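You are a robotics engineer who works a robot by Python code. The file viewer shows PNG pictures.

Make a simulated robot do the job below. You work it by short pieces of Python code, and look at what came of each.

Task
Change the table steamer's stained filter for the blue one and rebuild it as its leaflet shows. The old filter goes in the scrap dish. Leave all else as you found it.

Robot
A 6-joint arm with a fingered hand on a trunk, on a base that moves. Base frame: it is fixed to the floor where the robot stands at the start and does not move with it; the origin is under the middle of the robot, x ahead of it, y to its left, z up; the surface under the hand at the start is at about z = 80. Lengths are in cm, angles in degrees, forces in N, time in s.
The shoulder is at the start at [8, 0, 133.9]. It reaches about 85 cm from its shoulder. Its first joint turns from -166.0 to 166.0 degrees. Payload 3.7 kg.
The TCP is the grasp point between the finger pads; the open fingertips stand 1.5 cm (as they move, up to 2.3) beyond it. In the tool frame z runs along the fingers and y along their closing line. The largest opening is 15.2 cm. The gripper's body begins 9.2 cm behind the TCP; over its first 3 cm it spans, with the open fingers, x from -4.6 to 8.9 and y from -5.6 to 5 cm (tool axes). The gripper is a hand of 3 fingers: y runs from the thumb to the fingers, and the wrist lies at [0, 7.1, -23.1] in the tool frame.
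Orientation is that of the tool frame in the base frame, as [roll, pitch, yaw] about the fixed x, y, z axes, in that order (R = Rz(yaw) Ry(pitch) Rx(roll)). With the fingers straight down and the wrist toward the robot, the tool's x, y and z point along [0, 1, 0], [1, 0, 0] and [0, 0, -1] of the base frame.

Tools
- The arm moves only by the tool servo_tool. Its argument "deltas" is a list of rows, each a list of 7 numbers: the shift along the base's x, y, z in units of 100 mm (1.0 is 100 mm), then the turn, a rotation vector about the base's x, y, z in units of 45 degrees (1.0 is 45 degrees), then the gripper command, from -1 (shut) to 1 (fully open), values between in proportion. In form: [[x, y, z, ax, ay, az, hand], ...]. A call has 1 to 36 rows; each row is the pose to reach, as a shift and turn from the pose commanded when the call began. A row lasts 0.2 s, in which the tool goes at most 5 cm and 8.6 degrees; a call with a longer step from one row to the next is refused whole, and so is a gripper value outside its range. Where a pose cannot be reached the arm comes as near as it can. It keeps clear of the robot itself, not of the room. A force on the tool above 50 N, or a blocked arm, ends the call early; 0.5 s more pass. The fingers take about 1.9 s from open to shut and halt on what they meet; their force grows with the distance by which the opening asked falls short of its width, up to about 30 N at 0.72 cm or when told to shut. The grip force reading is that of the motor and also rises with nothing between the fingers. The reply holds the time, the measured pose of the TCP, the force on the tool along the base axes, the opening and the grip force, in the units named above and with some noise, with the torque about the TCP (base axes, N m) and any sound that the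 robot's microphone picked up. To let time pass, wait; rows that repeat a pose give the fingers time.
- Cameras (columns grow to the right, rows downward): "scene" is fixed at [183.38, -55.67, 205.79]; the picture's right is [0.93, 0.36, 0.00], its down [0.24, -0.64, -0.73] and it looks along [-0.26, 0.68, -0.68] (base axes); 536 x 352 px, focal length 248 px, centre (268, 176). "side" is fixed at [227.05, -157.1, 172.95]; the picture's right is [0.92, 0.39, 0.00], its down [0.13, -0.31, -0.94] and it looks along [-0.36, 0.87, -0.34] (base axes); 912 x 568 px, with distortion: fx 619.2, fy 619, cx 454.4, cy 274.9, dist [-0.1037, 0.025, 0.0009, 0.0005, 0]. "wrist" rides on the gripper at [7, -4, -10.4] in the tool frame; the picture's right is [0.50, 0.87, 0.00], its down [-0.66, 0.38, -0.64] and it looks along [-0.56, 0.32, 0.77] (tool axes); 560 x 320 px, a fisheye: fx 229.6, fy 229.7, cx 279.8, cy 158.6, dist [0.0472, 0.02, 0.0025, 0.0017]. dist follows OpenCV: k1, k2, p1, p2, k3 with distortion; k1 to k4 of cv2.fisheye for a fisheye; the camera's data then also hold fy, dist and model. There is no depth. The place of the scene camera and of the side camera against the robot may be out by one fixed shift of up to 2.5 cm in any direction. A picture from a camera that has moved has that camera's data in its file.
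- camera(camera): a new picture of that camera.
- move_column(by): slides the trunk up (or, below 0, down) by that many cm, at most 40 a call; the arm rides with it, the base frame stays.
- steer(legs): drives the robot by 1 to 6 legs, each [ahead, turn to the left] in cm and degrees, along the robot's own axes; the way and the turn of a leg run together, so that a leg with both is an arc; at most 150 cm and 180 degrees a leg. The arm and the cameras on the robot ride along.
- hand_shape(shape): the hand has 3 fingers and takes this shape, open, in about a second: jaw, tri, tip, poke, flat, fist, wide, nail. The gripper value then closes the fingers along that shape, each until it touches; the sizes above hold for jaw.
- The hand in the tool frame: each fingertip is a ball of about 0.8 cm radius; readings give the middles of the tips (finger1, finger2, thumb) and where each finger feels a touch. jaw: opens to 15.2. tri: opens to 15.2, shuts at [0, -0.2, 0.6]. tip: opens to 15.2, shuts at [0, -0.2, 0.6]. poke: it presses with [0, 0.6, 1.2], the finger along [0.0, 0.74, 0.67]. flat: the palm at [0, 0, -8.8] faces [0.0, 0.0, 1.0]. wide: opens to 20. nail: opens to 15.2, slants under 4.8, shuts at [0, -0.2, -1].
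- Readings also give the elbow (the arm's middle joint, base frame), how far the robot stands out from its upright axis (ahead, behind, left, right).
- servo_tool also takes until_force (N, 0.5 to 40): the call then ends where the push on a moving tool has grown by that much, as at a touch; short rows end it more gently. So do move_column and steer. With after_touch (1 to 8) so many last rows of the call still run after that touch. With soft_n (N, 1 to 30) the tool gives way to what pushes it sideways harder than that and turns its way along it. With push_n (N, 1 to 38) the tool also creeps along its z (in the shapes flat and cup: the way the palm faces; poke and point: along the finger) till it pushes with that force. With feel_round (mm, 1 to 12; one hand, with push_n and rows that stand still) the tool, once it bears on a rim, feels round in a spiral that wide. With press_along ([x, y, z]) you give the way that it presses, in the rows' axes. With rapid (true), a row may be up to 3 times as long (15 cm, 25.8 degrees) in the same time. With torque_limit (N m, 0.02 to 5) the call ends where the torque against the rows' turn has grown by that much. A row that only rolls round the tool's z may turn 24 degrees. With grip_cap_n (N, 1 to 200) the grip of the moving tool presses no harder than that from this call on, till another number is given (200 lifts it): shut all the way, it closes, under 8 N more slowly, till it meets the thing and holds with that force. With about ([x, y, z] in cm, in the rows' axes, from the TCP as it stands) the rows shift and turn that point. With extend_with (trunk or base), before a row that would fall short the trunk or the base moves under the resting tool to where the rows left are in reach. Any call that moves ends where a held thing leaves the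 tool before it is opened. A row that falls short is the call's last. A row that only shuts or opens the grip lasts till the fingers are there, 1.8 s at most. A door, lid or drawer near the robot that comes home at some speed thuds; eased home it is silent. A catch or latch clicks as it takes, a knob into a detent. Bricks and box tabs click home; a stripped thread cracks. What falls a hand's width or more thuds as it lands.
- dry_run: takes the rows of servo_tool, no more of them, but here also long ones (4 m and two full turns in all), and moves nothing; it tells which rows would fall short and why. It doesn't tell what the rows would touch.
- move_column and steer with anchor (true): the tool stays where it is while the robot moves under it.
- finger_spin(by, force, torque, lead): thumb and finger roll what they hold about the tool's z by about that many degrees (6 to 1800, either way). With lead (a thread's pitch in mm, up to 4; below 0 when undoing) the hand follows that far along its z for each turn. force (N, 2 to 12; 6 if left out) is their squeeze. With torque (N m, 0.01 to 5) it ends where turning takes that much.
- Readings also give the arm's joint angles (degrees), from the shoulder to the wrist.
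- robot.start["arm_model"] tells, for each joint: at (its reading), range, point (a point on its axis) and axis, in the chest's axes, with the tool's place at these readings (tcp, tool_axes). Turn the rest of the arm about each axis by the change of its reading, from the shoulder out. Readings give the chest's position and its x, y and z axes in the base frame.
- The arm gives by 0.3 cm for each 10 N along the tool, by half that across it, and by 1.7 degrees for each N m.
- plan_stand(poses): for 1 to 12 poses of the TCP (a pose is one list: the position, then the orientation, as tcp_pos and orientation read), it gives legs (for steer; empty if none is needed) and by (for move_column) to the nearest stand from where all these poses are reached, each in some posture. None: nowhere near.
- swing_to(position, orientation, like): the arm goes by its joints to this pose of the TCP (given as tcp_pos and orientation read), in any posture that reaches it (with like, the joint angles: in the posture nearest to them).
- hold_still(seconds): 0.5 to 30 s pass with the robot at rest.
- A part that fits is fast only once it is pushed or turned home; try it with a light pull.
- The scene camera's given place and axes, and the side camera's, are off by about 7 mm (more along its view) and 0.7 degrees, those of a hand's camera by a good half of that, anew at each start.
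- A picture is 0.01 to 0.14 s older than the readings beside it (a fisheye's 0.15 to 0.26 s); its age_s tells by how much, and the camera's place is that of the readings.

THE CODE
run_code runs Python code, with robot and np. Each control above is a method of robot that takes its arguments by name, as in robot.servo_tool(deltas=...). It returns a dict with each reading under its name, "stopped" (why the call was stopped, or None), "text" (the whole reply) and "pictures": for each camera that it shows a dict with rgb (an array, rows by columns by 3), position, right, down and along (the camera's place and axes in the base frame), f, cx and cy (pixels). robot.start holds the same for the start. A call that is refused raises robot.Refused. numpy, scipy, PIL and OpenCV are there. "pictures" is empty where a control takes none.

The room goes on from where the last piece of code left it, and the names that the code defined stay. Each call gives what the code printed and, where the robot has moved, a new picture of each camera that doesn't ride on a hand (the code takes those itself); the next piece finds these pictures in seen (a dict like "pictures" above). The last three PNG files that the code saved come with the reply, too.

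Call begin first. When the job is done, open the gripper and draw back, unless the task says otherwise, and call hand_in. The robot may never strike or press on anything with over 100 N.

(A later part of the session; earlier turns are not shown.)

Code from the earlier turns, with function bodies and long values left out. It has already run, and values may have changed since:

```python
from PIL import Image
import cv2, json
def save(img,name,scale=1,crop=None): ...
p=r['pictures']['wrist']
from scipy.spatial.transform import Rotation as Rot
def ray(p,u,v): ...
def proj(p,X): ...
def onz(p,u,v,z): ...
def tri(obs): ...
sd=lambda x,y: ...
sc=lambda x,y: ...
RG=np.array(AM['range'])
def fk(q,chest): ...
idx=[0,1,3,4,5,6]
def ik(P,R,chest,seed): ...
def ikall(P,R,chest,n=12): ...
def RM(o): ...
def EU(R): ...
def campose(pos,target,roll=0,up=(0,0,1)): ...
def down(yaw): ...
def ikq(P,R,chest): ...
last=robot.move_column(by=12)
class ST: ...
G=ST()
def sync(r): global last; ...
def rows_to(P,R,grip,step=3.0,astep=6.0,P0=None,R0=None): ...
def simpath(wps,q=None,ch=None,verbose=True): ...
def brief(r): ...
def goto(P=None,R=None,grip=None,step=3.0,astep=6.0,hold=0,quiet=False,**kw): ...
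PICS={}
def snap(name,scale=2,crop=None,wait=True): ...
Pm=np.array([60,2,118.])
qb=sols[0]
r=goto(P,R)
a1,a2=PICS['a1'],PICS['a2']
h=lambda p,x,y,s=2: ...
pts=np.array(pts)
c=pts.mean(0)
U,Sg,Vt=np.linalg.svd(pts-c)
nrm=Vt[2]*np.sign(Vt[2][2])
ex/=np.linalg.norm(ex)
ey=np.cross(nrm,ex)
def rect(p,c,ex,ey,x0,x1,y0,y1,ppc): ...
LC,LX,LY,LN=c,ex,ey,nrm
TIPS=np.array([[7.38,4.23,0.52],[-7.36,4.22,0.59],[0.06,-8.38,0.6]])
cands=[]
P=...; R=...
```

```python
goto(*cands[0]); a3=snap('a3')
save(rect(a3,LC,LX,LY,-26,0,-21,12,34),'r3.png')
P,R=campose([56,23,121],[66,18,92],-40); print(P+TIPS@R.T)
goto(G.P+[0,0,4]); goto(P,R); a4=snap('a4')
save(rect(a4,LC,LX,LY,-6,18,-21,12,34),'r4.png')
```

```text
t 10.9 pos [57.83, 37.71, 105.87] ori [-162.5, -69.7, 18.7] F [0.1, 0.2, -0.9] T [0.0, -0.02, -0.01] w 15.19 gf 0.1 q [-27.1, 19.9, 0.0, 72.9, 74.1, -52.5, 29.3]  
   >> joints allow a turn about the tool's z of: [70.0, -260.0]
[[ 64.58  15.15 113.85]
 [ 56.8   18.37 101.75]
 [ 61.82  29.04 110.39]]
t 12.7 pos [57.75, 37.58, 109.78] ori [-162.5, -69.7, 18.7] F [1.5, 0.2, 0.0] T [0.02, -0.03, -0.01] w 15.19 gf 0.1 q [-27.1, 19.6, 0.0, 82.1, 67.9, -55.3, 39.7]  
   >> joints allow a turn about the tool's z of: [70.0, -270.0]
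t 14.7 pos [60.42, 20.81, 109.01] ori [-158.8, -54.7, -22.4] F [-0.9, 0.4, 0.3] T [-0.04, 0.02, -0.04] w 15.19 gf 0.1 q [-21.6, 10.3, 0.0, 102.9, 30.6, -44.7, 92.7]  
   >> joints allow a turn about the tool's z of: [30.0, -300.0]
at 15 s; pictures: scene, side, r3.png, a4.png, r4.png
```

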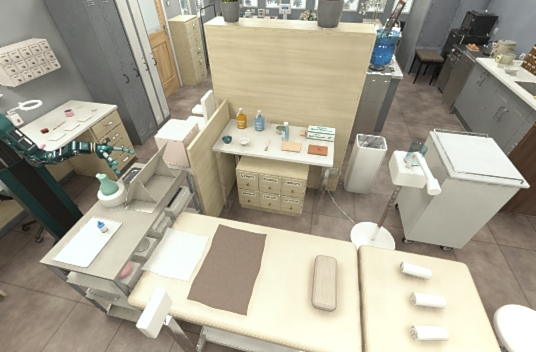

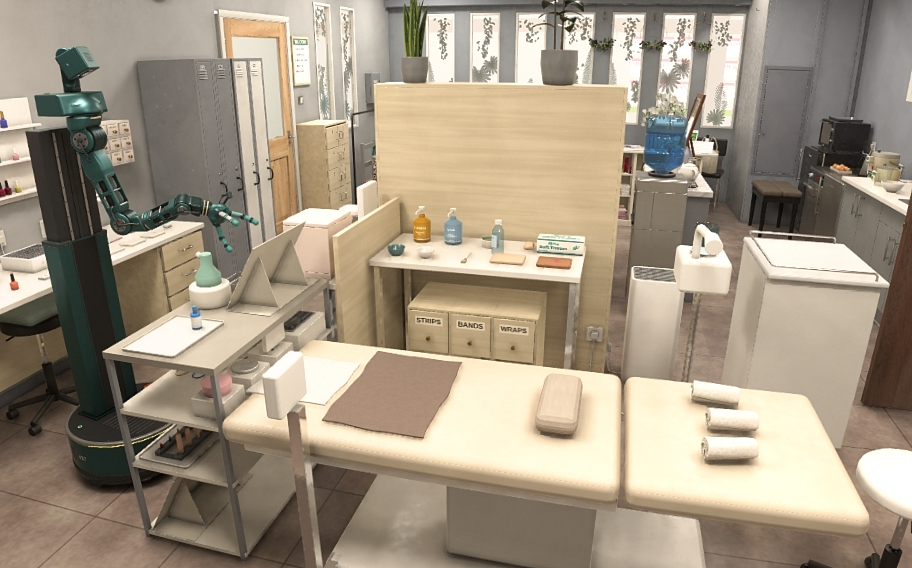

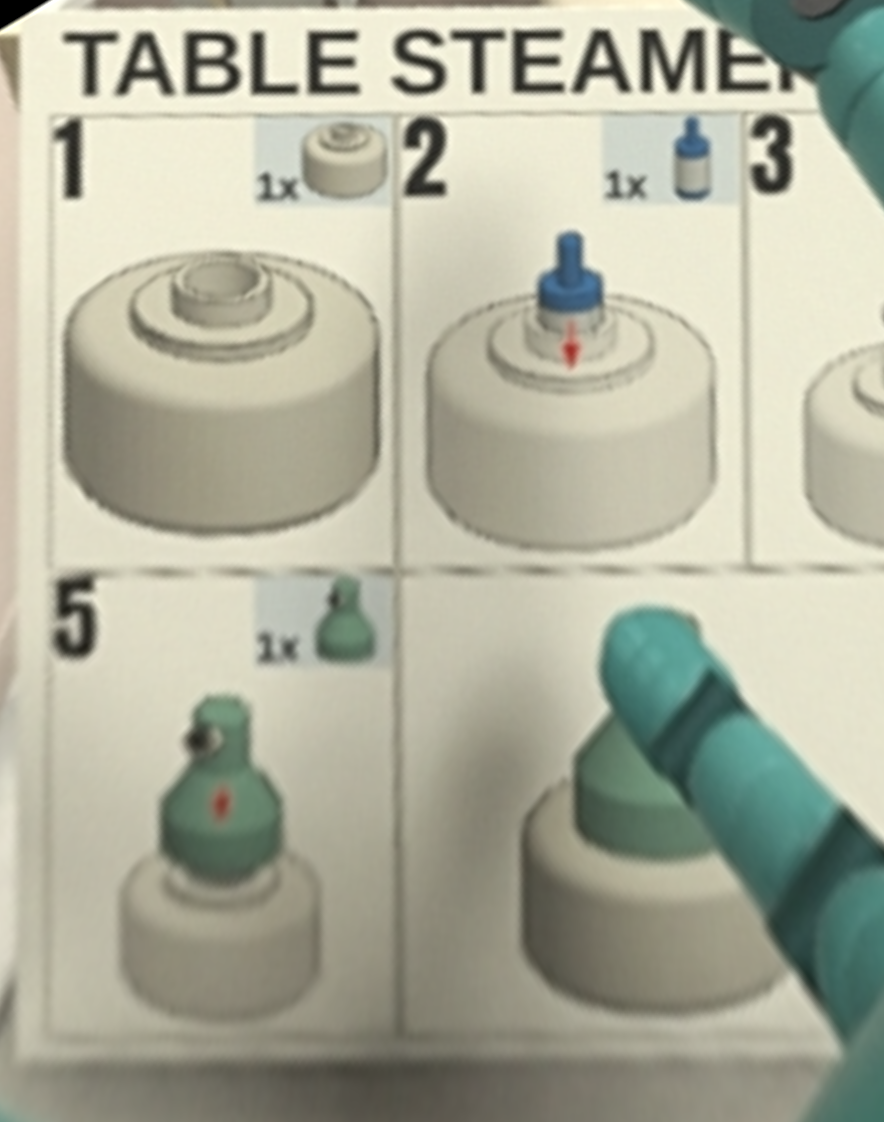

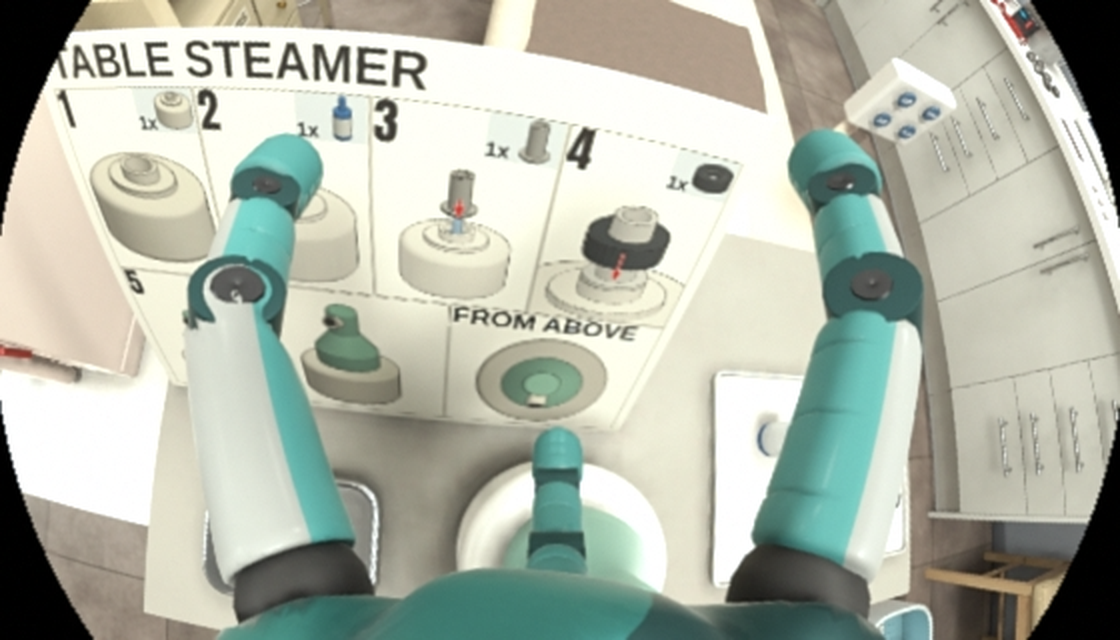

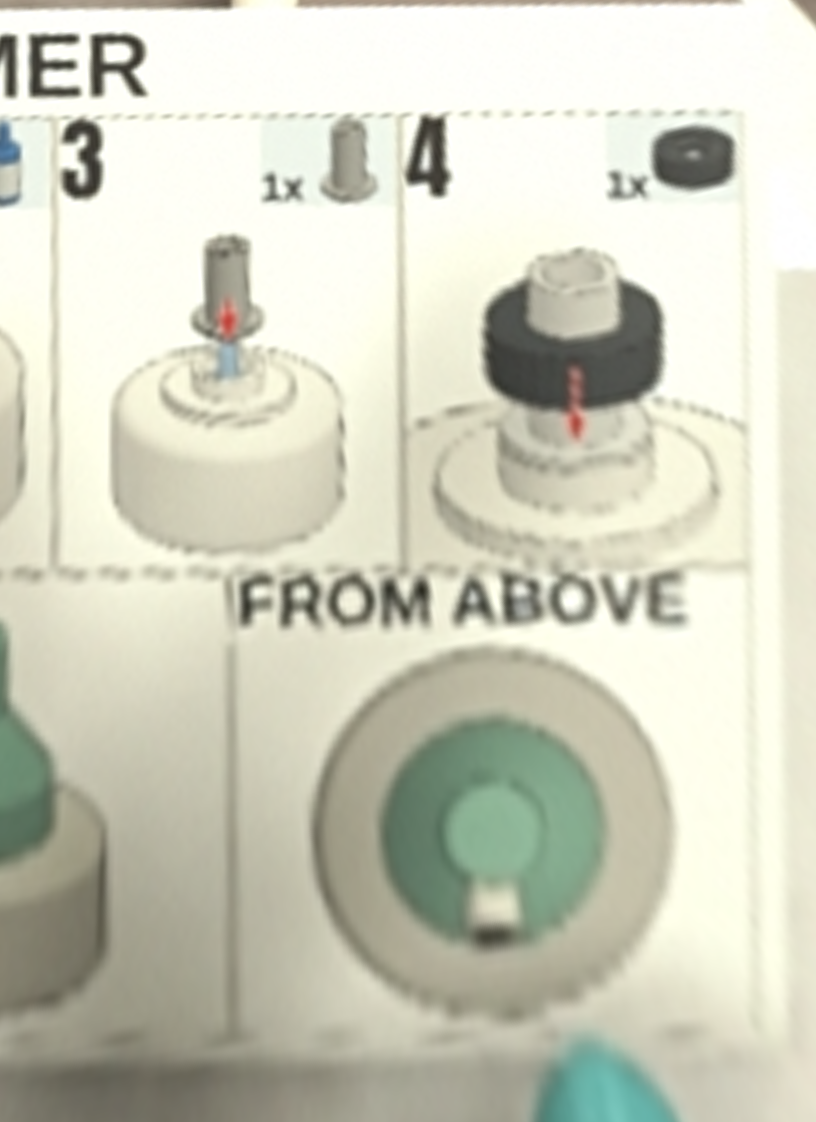

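```python
def ikd(P,yaw,ch):
    az=np.degrees(np.arctan2(P[1]-ch[1],P[0]-ch[0]-8)); rel=(yaw-az+180)%360-180
    q7=((90-rel)+180)%360-180
    q,e=ik(np.array(P,float),down(yaw),ch,np.array([-az,45,0,55,40*np.sin(np.radians(q7)),-80,np.clip(q7,-160,160)]))
    return q,e
yaws=list(range(-170,60,20)); print(' '*16+''.join('%5d'%y for y in yaws))
for rr in [44,50,55,60]:
  for z,cz in [(86,140),(92,146),(100,147.5),(112,147.5)]:
    s=''
    for yaw in yaws:
        q,e=ikd([8+rr,0,z],yaw,np.array([0,0,cz]))
        m=min((q[idx]-RG[idx,0]).min(),(RG[idx,1]-q[idx]).min())
        s+='   --' if e>0.05 else '%5.0f'%m
    print('%3d %4d %6.1f '%(rr,z,cz),s)
```

```text
                 -170 -150 -130 -110  -90  -70  -50  -30  -10   10   30   50
 44   86  140.0     22   32   41   18   --   18   41   32   22   12    4   --
 44   92  146.0     22   32   41   18   --   18   41   32   22   12    4   --
 44  100  147.5     11   22   31   14   --   14   31   22   11    1   --   --
 44  112  147.5     --    4   10    8   --    8   10    4   --   --   --   --
 50   86  140.0     30   39   44   19   --   19   44   39   30   26   --   --
 50   92  146.0     30   39   44   19   --   19   44   39   30   26   --   --
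 50  100  147.5     19   28   37   15   --   15   37   28   19   10    4    8
 50  112  147.5      2   11   17    9   --    9   17   11    2   --   --   --
 55   86  140.0     --   24   42   22   --   22   42   24   --   --   --   --
 55   92  146.0     --   24   42   22   --   22   42   24   --   --   --   --
 55  100  147.5     29   36   40   17   --   17   40   36   29   --   --   --
 55  112  147.5     10   18   25   11   --   11   25   18   10    3   --   --
 60   86  140.0     --   --   --   --   --   --   --   --   --   --   --   --
 60   92  146.0     --   --   --   --   --   --   --   --   --   --   --   --
 60  100  147.5     --   --   29   21   --   21   29   --   --   --   --   --
 60  112  147.5     22   29   34   13   --   13   34   28   21   --   --   --
at 15 s; pictures: none, as the robot has not moved
```

```python
r=robot.move_column(by=1.5); sync(r)
wps=[(np.array([58,16,114.]),G.R),(np.array([54,12,112.]),down(-35))]
simpath(wps)
```

```text
to [ 58.  16. 114.] err 0.00 jump 5 [-15.05   6.07   0.   116.25  33.71 -55.58  92.51]
  to [ 54.  12. 112.] err 0.00 jump 8 [  -8.43   31.17    0.    101.05   28.38 -100.81  146.81]
at 16 s; pictures: scene, side
```

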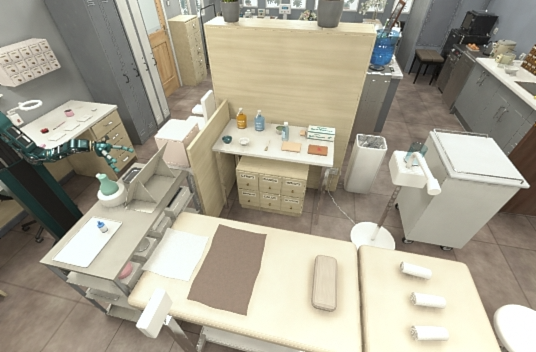

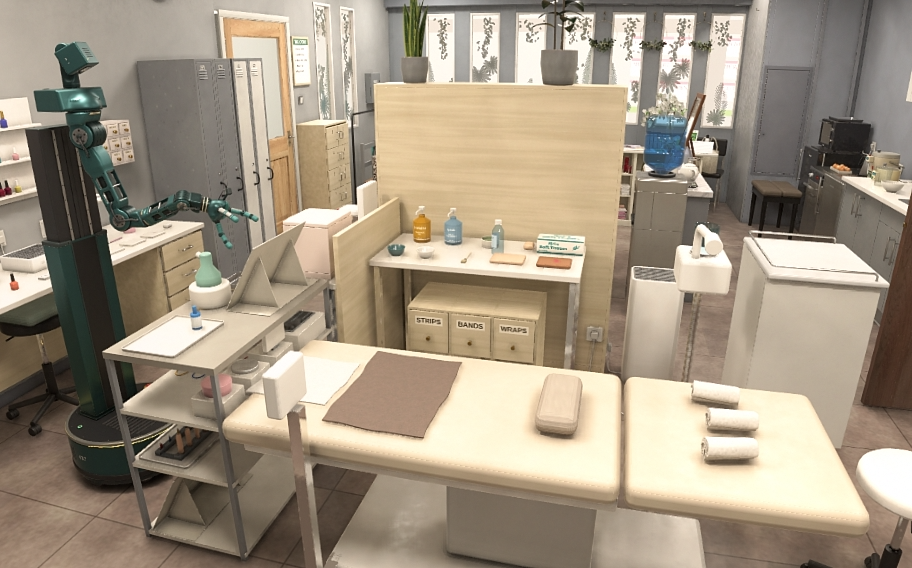

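```python
goto(*wps[0],quiet=True); goto(*wps[1]); b1=snap('b1')
goto([58,3,106],down(-45)); b2=snap('b2')
goto([54,22,107],down(-10)); b3=snap('b3')
```

```text
t 19.8 pos [53.97, 11.89, 111.95] ori [179.7, 0.1, -34.9] F [0.6, -0.2, 0.2] T [0.0, 0.02, 0.0] w 15.19 gf 0.0 q [-8.4, 31.2, 0.0, 101.0, 28.3, -101.1, 146.7]  
   >> joints allow a turn about the tool's z of: [30.0, -30.0]
t 21.7 pos [58.06, 2.81, 106.07] ori [179.6, -0.1, -45.0] F [0.6, -0.2, -0.5] T [-0.01, 0.0, 0.01] w 15.19 gf 0.1 q [2.6, 30.7, 0.0, 87.6, 28.1, -89.0, 139.3]  
   >> joints allow a turn about the tool's z of: [30.0, -60.0]
t 24.2 pos [53.82, 21.86, 106.93] ori [179.9, -0.5, -9.9] F [0.4, 0.1, 0.0] T [-0.01, -0.02, 0.01] w 15.19 gf 0.1 q [-18.7, 34.2, 0.0, 83.2, 34.2, -94.3, 128.2]  
   >> joints allow a turn about the tool's z of: [40.0, -40.0]
at 25 s; pictures: scene, side, b1.png, b2.png, b3.png
```

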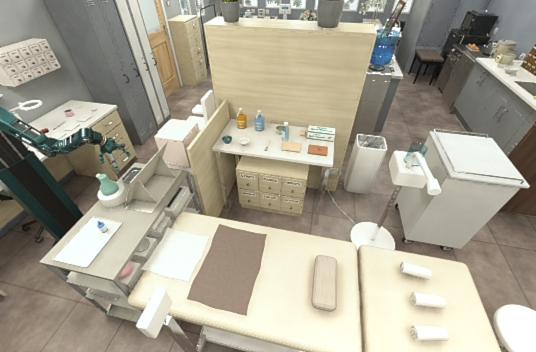

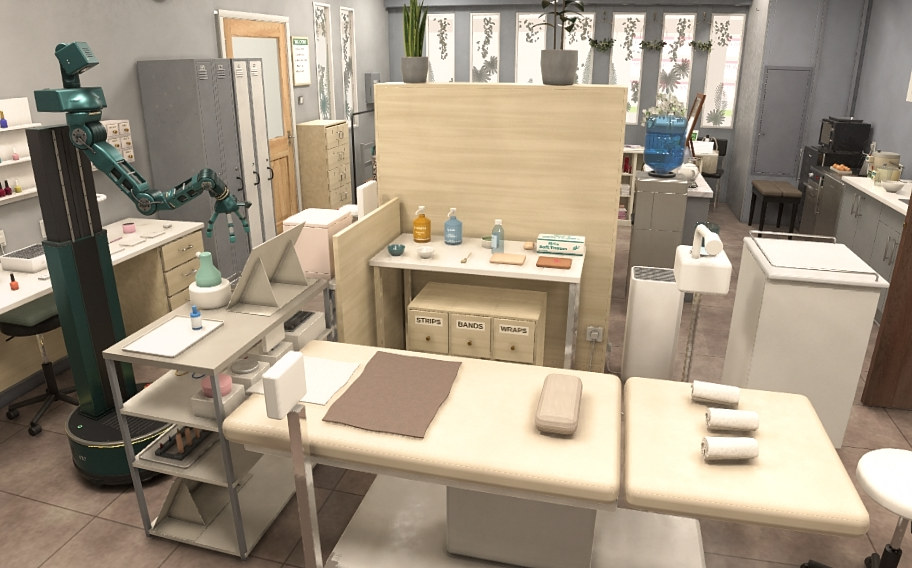

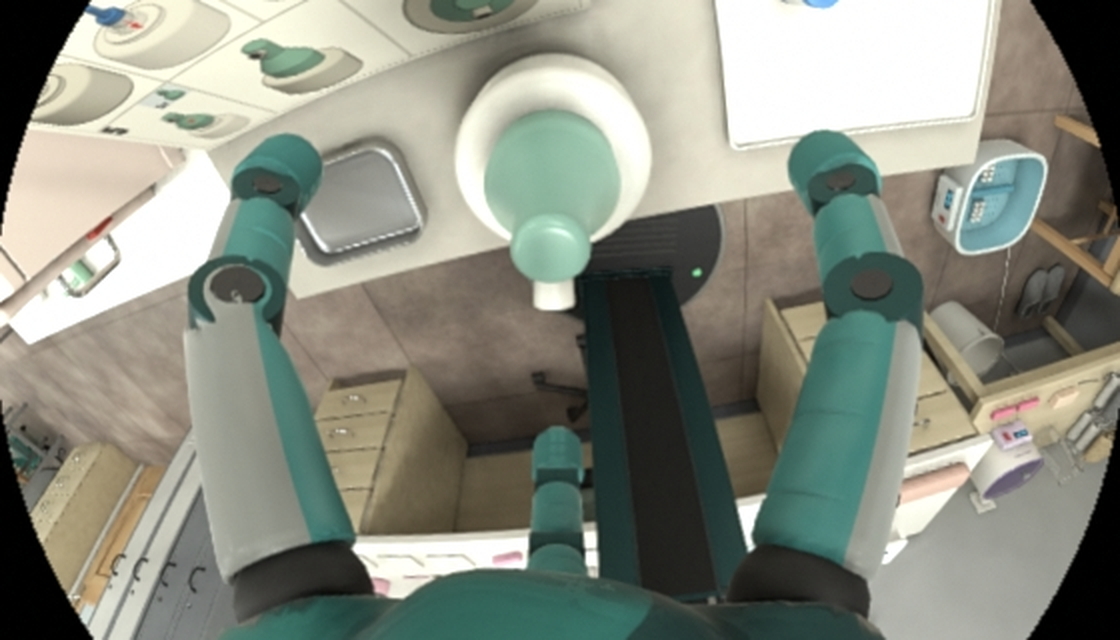

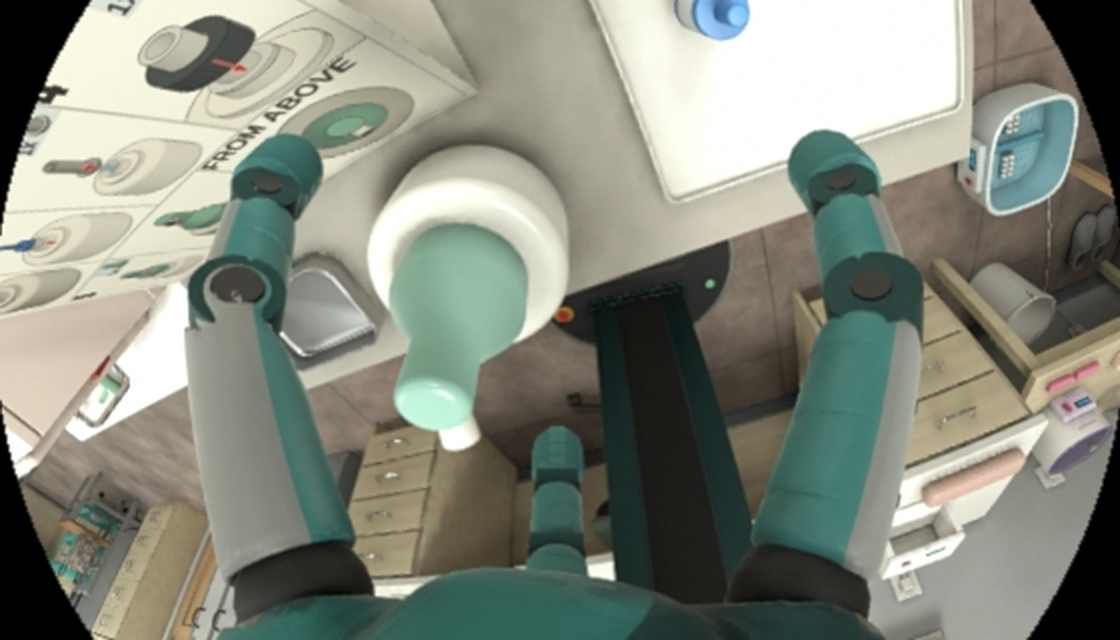

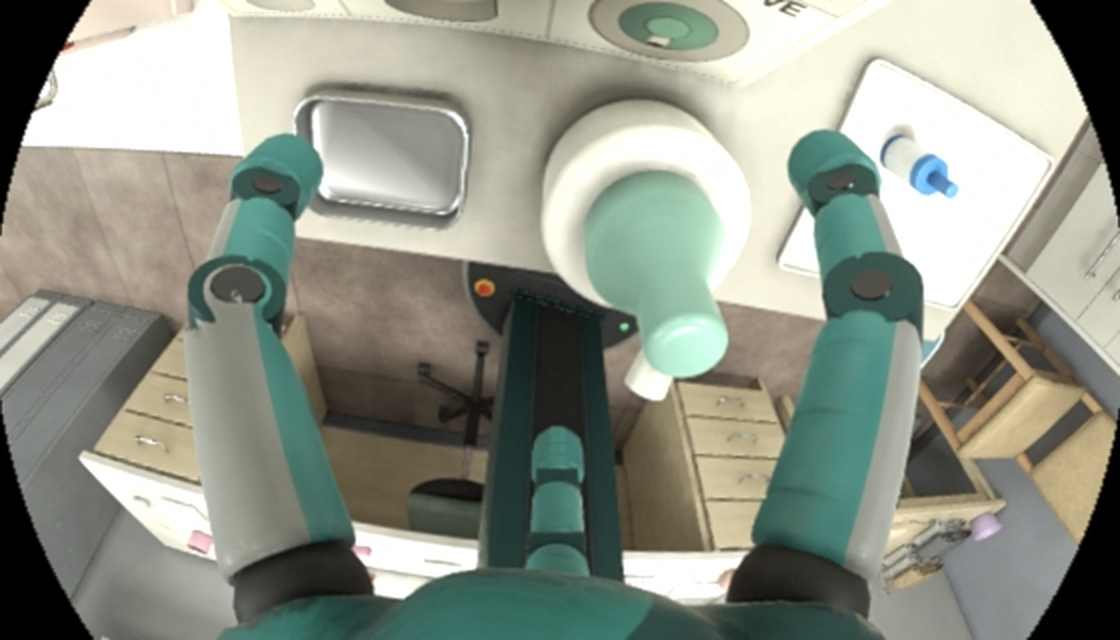

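```python
print('hood top',tri([h(b1,550,250),h(b2,434,404),h(b3,686,346)]))
print('nozzle tip',tri([h(b1,554,305),h(b2,462,443),h(b3,643,392)]))
print('filter tip',tri([h(b2,737,15),h(b3,950,190)]))
print('tray corner',tri([h(b1,732,149),h(b2,672,202),h(b3,780,268)]))
print('tray corner2',tri([h(b1,980,118),h(b2,962,110),h(b3,955,308)]))
print('table corner',tri([h(b1,975,163),h(a1,1,1)][:1]+[h(PICS.get('w0',p),399,193)]))
print('leaflet corner',tri([h(b2,474,92),h(b3,735,84)]))
for u in [(298,95),(468,98),(462,222),(300,205)]: print('dish',onz(*h(b3,*u),82.5))
def circ(c,r,z,n=90):
    t=np.linspace(0,2*np.pi,n); return np.stack([c[0]+r*np.cos(t),c[1]+r*np.sin(t),np.full(n,z)],1)
def overlay(p,curves,name,scale=4,crop=None,pts=()):
    img=np.ascontiguousarray(p['rgb']); x0,y0=0,0
    if crop: x0,y0,x1,y1=crop; img=img[y0:y1,x0:x1]
    big=cv2.resize(img,None,fx=scale,fy=scale,interpolation=cv2.INTER_CUBIC)
    cols=[(255,0,0),(0,0,255),(255,0,255),(255,140,0),(0,160,0),(0,0,0)]
    for i,cv in enumerate(curves):
        uv=(proj(p,cv)-[x0,y0]+.5)*scale-.5
        for a in uv[::2]: cv2.circle(big,(int(round(a[0])),int(round(a[1]))),1,cols[i%6],-1)
    for X in pts:
        a=(proj(p,X)[0]-[x0,y0]+.5)*scale-.5
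        cv2.drawMarker(big,(int(round(a[0])),int(round(a[1]))),(255,0,0),cv2.MARKER_CROSS,14,1)
    if name: Image.fromarray(big).save(name)
    return big
X,_=tri([h(b1,550,250),h(b2,434,404),h(b3,686,346)])
cs=[circ(X,2.0,X[2]),circ(X,4.9,88),circ(X,4.9,90.5),circ(X,8,80),circ(X,8,86.5)]
overlay(b2,cs,'o2.png',5,(160,55,320,240)); overlay(b3,cs,'o3.png',5,(250,35,410,220))
```

```text
hood top (array([ 48.34,  12.79, 100.24]), [0.16, 0.13, 0.04])
nozzle tip (array([43.96, 13.02, 99.85]), [0.2, 0.16, 0.06])
filter tip (array([62.2 , -8.83, 88.76]), [0.05, 0.05])
tray corner (array([46.94, -4.19, 81.38]), [0.18, 0.12, 0.19])
tray corner2 (array([ 51.4 , -33.41,  81.05]), [0.42, 0.34, 0.27])
table corner (array([ 45.69, -36.96,  79.68]), [0.08, 0.08])
leaflet corner (array([60.03,  8.97, 80.3 ]), [0.12, 0.12])
dish [48.65 41.94 82.5 ]
dish [51.86 28.35 82.5 ]
dish [41.32 26.17 82.5 ]
dish [38.6  41.09 82.5 ]
at 25 s; pictures: o2.png, o3.png
```

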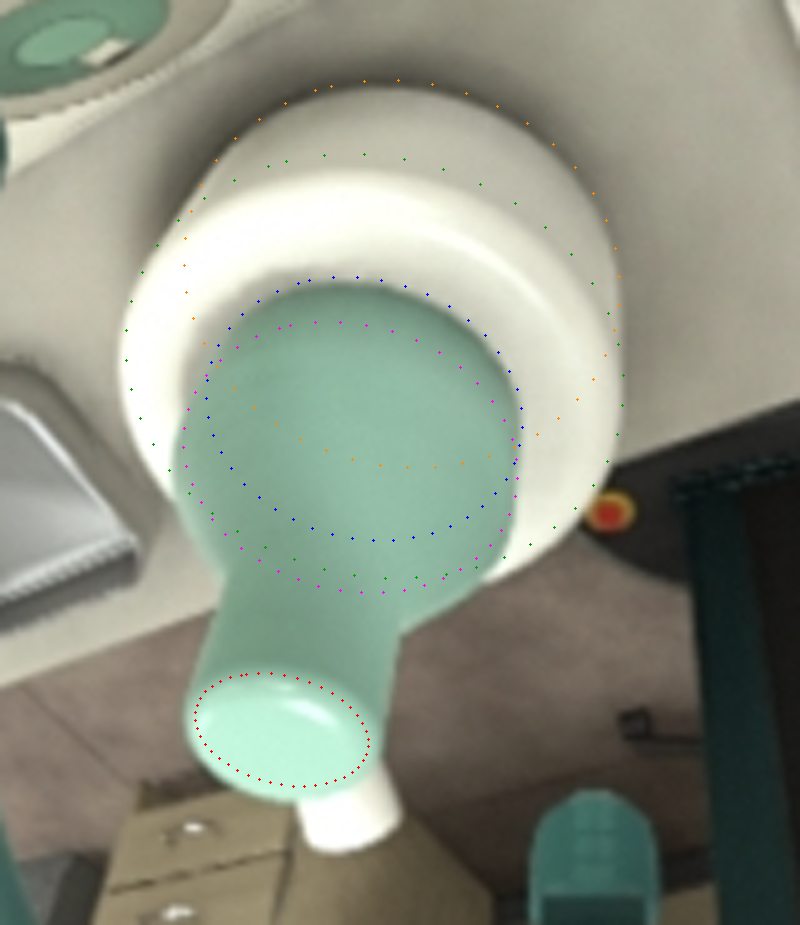

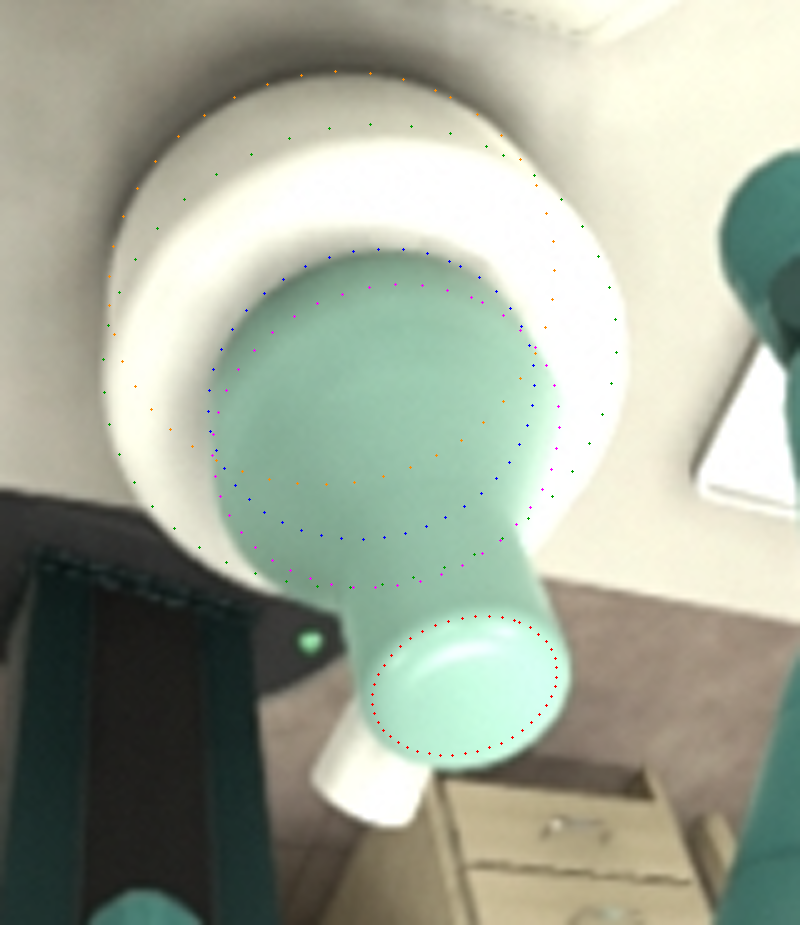

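```python
AXS=np.array([48.34,12.79])
goto([54,0,107],down(-45),quiet=True)
def grip(g,n=1,**kw):
    G.grip=g
    r=robot.servo_tool(deltas=[[0,0,0,0,0,0,float(g)]]*n,**kw); 
    global last; last=r
    return r
ims=[]
for shp in ['jaw','tri']:
    r=robot.hand_shape(shape=shp)
    for g in [0,-0.4,-0.8,-1]:
        r=grip(g,3); print(shp,g,r['grip_width'],r['fingertips'],r['grasp_force'])
        if g in(-0.4,-1):
            p_=snap('t'); PICS[f'{shp}{g}']=p_
            tips=np.array(r['tcp_pos'])+np.array(r['fingertips'])@RM(r['orientation']).T
            ims.append(overlay(p_,[],None,2,(130,70,430,320),pts=tips))
Image.fromarray(np.vstack([np.hstack(ims[:2]),np.hstack(ims[2:])])).save('t.png')
```

```text
jaw 0 7.55 [[4.08, 2.29, 0.62], [-3.99, 2.22, 0.59], [-0.04, -4.65, 0.58]] 0.1
jaw -0.4 4.58 [[2.64, 1.49, 0.54], [-2.59, 1.51, 0.54], [-0.02, -3.08, 0.54]] 0.1
jaw -0.8 1.33 [[1.22, 0.83, 0.57], [-1.3, 0.8, 0.61], [-0.05, -1.56, 0.57]] 0.1
jaw -1 0.0 [[0.5, 0.33, 0.61], [-0.49, 0.34, 0.61], [0.03, -0.64, 0.51]] 29.5
tri 0 7.53 [[4.01, 2.23, 0.65], [-4.05, 2.23, 0.63], [-0.03, -4.64, 0.58]] 0.0
tri -0.4 4.47 [[2.7, 1.48, 0.6], [-2.66, 1.4, 0.75], [0.01, -3.09, 0.58]] 0.0
tri -0.8 1.48 [[1.07, 0.59, 0.5], [-1.07, 0.6, 0.48], [-0.05, -1.44, 0.49]] 0.1
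tri -1 0.0 [[0.49, 0.3, 0.59], [-0.52, 0.27, 0.66], [0.03, -0.64, 0.52]] 30.1
at 45 s; pictures: scene, side, t.png
```

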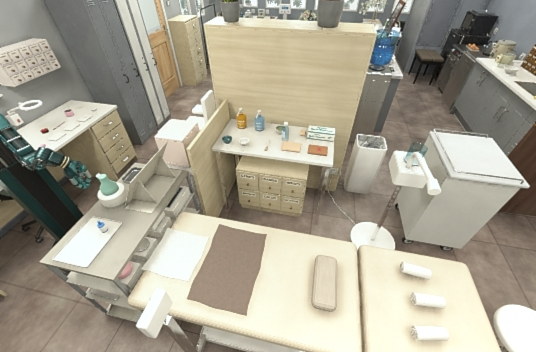

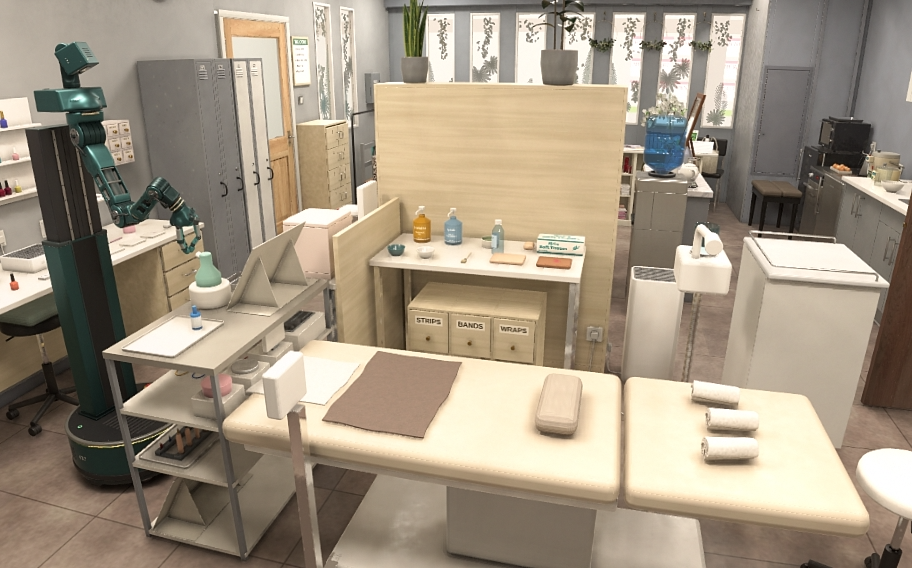

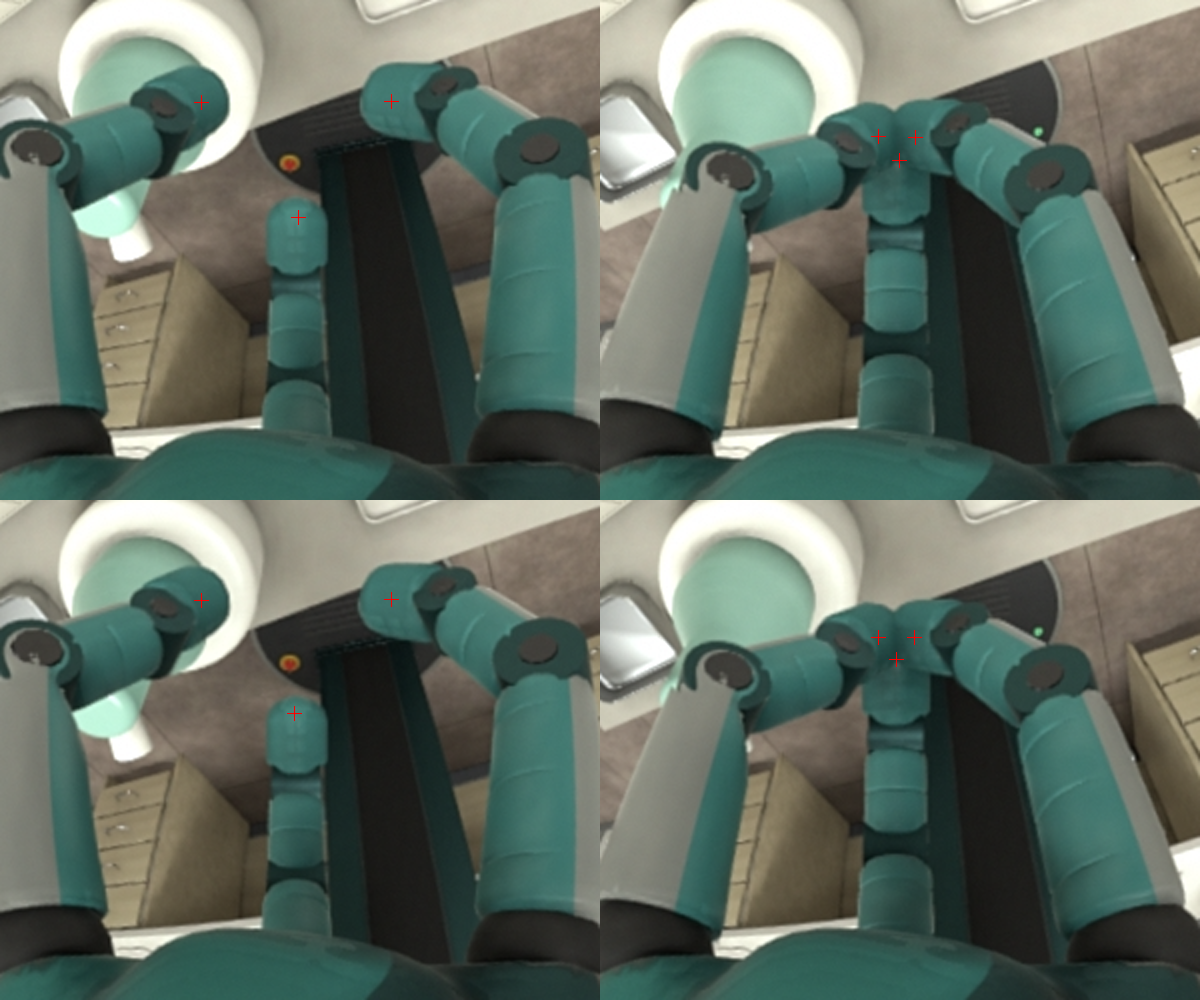

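```python
r=robot.hand_shape(shape='tri'); G.grip=1
goto([56,-14,110],down(-65),grip=-0.2)
chest=np.array(last['chest position'])
qb,e=ikd([56,-14,110],-145,chest); print(qb,e)
qa=np.array(last['joint angles'])
for s in np.linspace(0,1,9):
    a,b,c=fk(qa+(qb-qa)*s,chest); print(a,'z',b[:,2],'wrist',c[5])
```

```text
t 47.4 pos [55.88, -14.07, 110.0] ori [-179.9, -0.4, -64.9] F [-0.6, 0.6, -0.3] T [-0.02, 0.01, 0.03] w 6.78 gf 12.0 q [22.3, 32.8, 0.0, 92.7, 28.2, -94.9, 142.7]  
   >> joints allow a turn about the tool's z of: [30.0, -40.0]
[  10.57   32.76    0.     93.01  -26.82  -94.33 -145.27] 1.3597130694350039e-14
[ 55.96 -14.13 109.92] z [ 0.01 -0.01 -1.  ] wrist [ 49.43 -17.   132.96]
[ 59.09 -19.9  111.05] z [ 0.2  -0.4  -0.89] wrist [ 49.84 -15.93 132.97]
[ 63.31 -22.63 114.28] z [ 0.48 -0.59 -0.65] wrist [ 50.22 -14.85 132.98]
[ 67.32 -21.59 117.5 ] z [ 0.75 -0.51 -0.42] wrist [ 50.58 -13.76 132.99]
[ 69.75 -17.71 118.82] z [ 0.91 -0.24 -0.32] wrist [ 50.91 -12.67 133.01]
[ 69.59 -13.15 117.48] z [ 0.9   0.07 -0.42] wrist [ 51.21 -11.56 133.02]
[ 66.63 -10.26 114.26] z [ 0.71  0.27 -0.66] wrist [ 51.48 -10.45 133.03]
[ 61.59 -10.54 111.07] z [ 0.37  0.24 -0.9 ] wrist [ 51.72  -9.33 133.04]
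[ 56. -14. 110.] z [ 0.  0. -1.] wrist [ 51.94  -8.21 133.06]
at 47 s; pictures: scene, side
```

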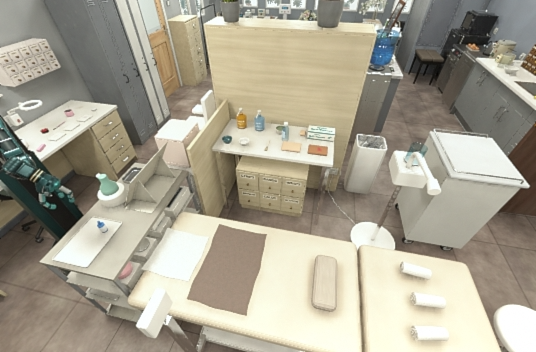

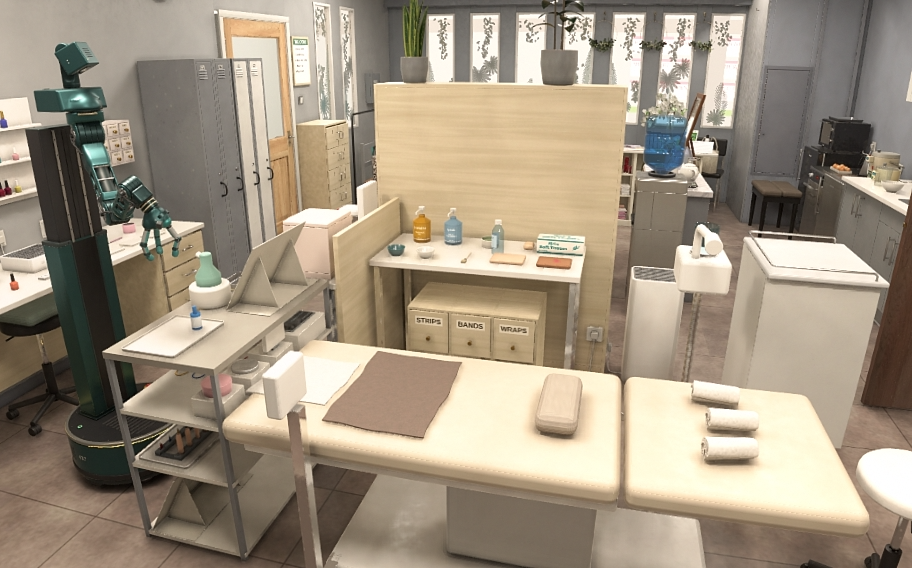

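```python
r=robot.swing_to(position=[56,-14,110],orientation=[180,0,-145],like=[float(x) for x in qb]); sync(r); brief(r)
G.R=down(-145) if np.linalg.norm(Rot.from_matrix(G.R@down(-145).T).as_rotvec(degrees=True))<0.7 else G.R
goto([58,-18,102],down(-145),grip=1); c1=snap('c1')
simpath([(np.array([52,-3,102.]),down(-125)),(np.array([52,-3,107.]),down(-125)),(np.r_[AXS,107],down(-105)),(np.r_[AXS,96.5],down(-105))])
goto([52,-3,102],down(-125)); c2=snap('c2')
```

```text
t 53.4 pos [56.05, -13.98, 109.96] ori [-179.8, -0.2, -145.0] F [0.0, -0.7, -0.2] T [0.01, 0.0, -0.02] w 6.02 gf 0.0 q [10.5, 32.8, 0.0, 93.0, -27.0, -94.2, -145.3]  
t 54.7 pos [57.98, -18.2, 102.02] ori [179.8, -0.2, -145.0] F [0.2, 0.1, 0.3] T [-0.01, -0.02, 0.0] w 14.55 gf 0.1 q [15.1, 33.0, 0.0, 74.2, -25.3, -75.9, -140.8]  
   >> joints allow a turn about the tool's z of: [80.0, -20.0]
  to [ 52.  -3. 102.] err 0.00 jump 6 [  -1.63   17.14    0.    100.81  -22.66  -84.46 -148.03]
  to [ 52.  -3. 107.] err 0.00 jump 5 [  -1.63   20.71    0.    107.1   -22.59  -93.57 -151.82]
  to [ 48.34  12.79 107.  ] err 0.00 jump 4 [ -23.64   18.34    0.    111.01  -23.78  -95.6  -150.97]
  to [48.34 12.79 96.5 ] err 0.00 jump 5 [ -23.64   12.04    0.     95.92  -24.43  -76.04 -142.26]
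t 56.9 pos [51.98, -2.93, 101.95] ori [179.9, 0.1, -125.0] F [-0.5, 0.3, 0.5] T [-0.03, -0.01, 0.03] w 15.14 gf 0.1 q [-1.6, 17.2, 0.0, 100.7, -22.7, -84.4, -148.0]  
   >> joints allow a turn about the tool's z of: [60.0, -20.0]
at 57 s; pictures: scene, side, c1.png, c2.png
```

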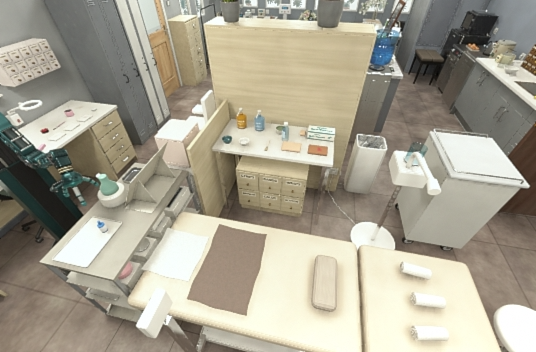

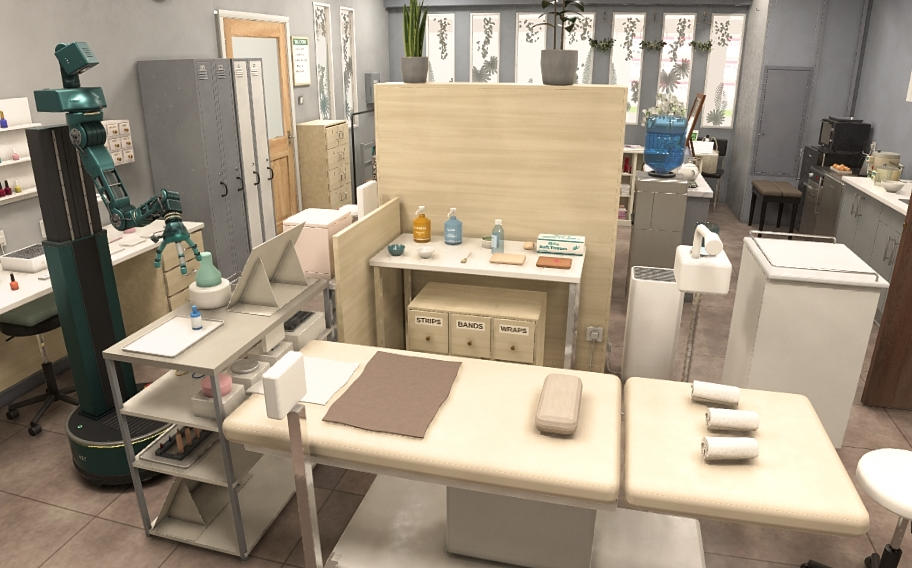

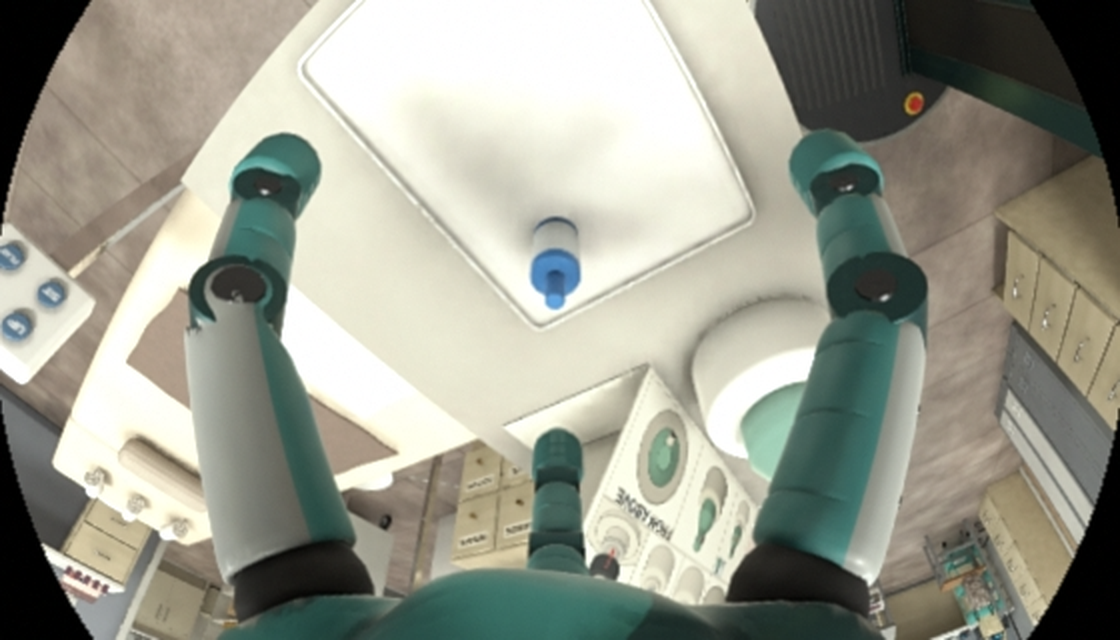

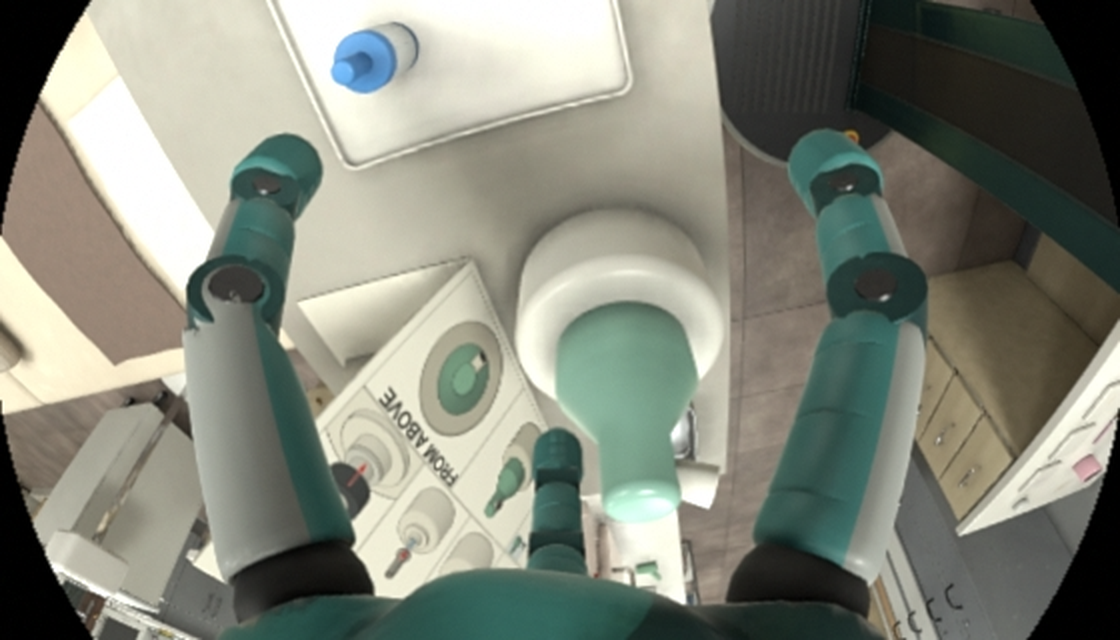

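```python
X,e=tri([h(b1,550,250),h(b2,434,404),h(b3,686,346),h(c2,642,504)]); print('hood top',X,e)
F,e=tri([h(b2,737,15),h(b3,950,190),h(c1,555,302),h(c2,342,74)]); print('filter tip',F,e)
cs=[circ(X,2.2,100),circ(X,4.9,88),circ(X,4.9,91),circ(X,8,80),circ(X,8,87),circ(X,2.2,95)]
overlay(c2,cs,'o2.png',6,(245,90,385,275))
cs=[circ(F,0.6,F[2],40),circ(F,1.65,86.3,60),circ(F,1.65,85.2,60),circ(F,1.65,80.5,60)]
i1=overlay(c1,cs,None,10,(250,100,305,165)); i2=overlay(c2,cs,None,10,(160,0,215,65)); i3=overlay(b3,cs,None,10,(430,55,485,120))
Image.fromarray(np.hstack([i1,i2,i3])).save('o3.png')
```

```text
hood top [ 48.51  12.8  100.41] [0.11, 0.23, 0.11, 0.14]
filter tip [62.32 -8.82 88.79] [0.16, 0.08, 0.2, 0.21]
at 57 s; pictures: o2.png, o3.png
```

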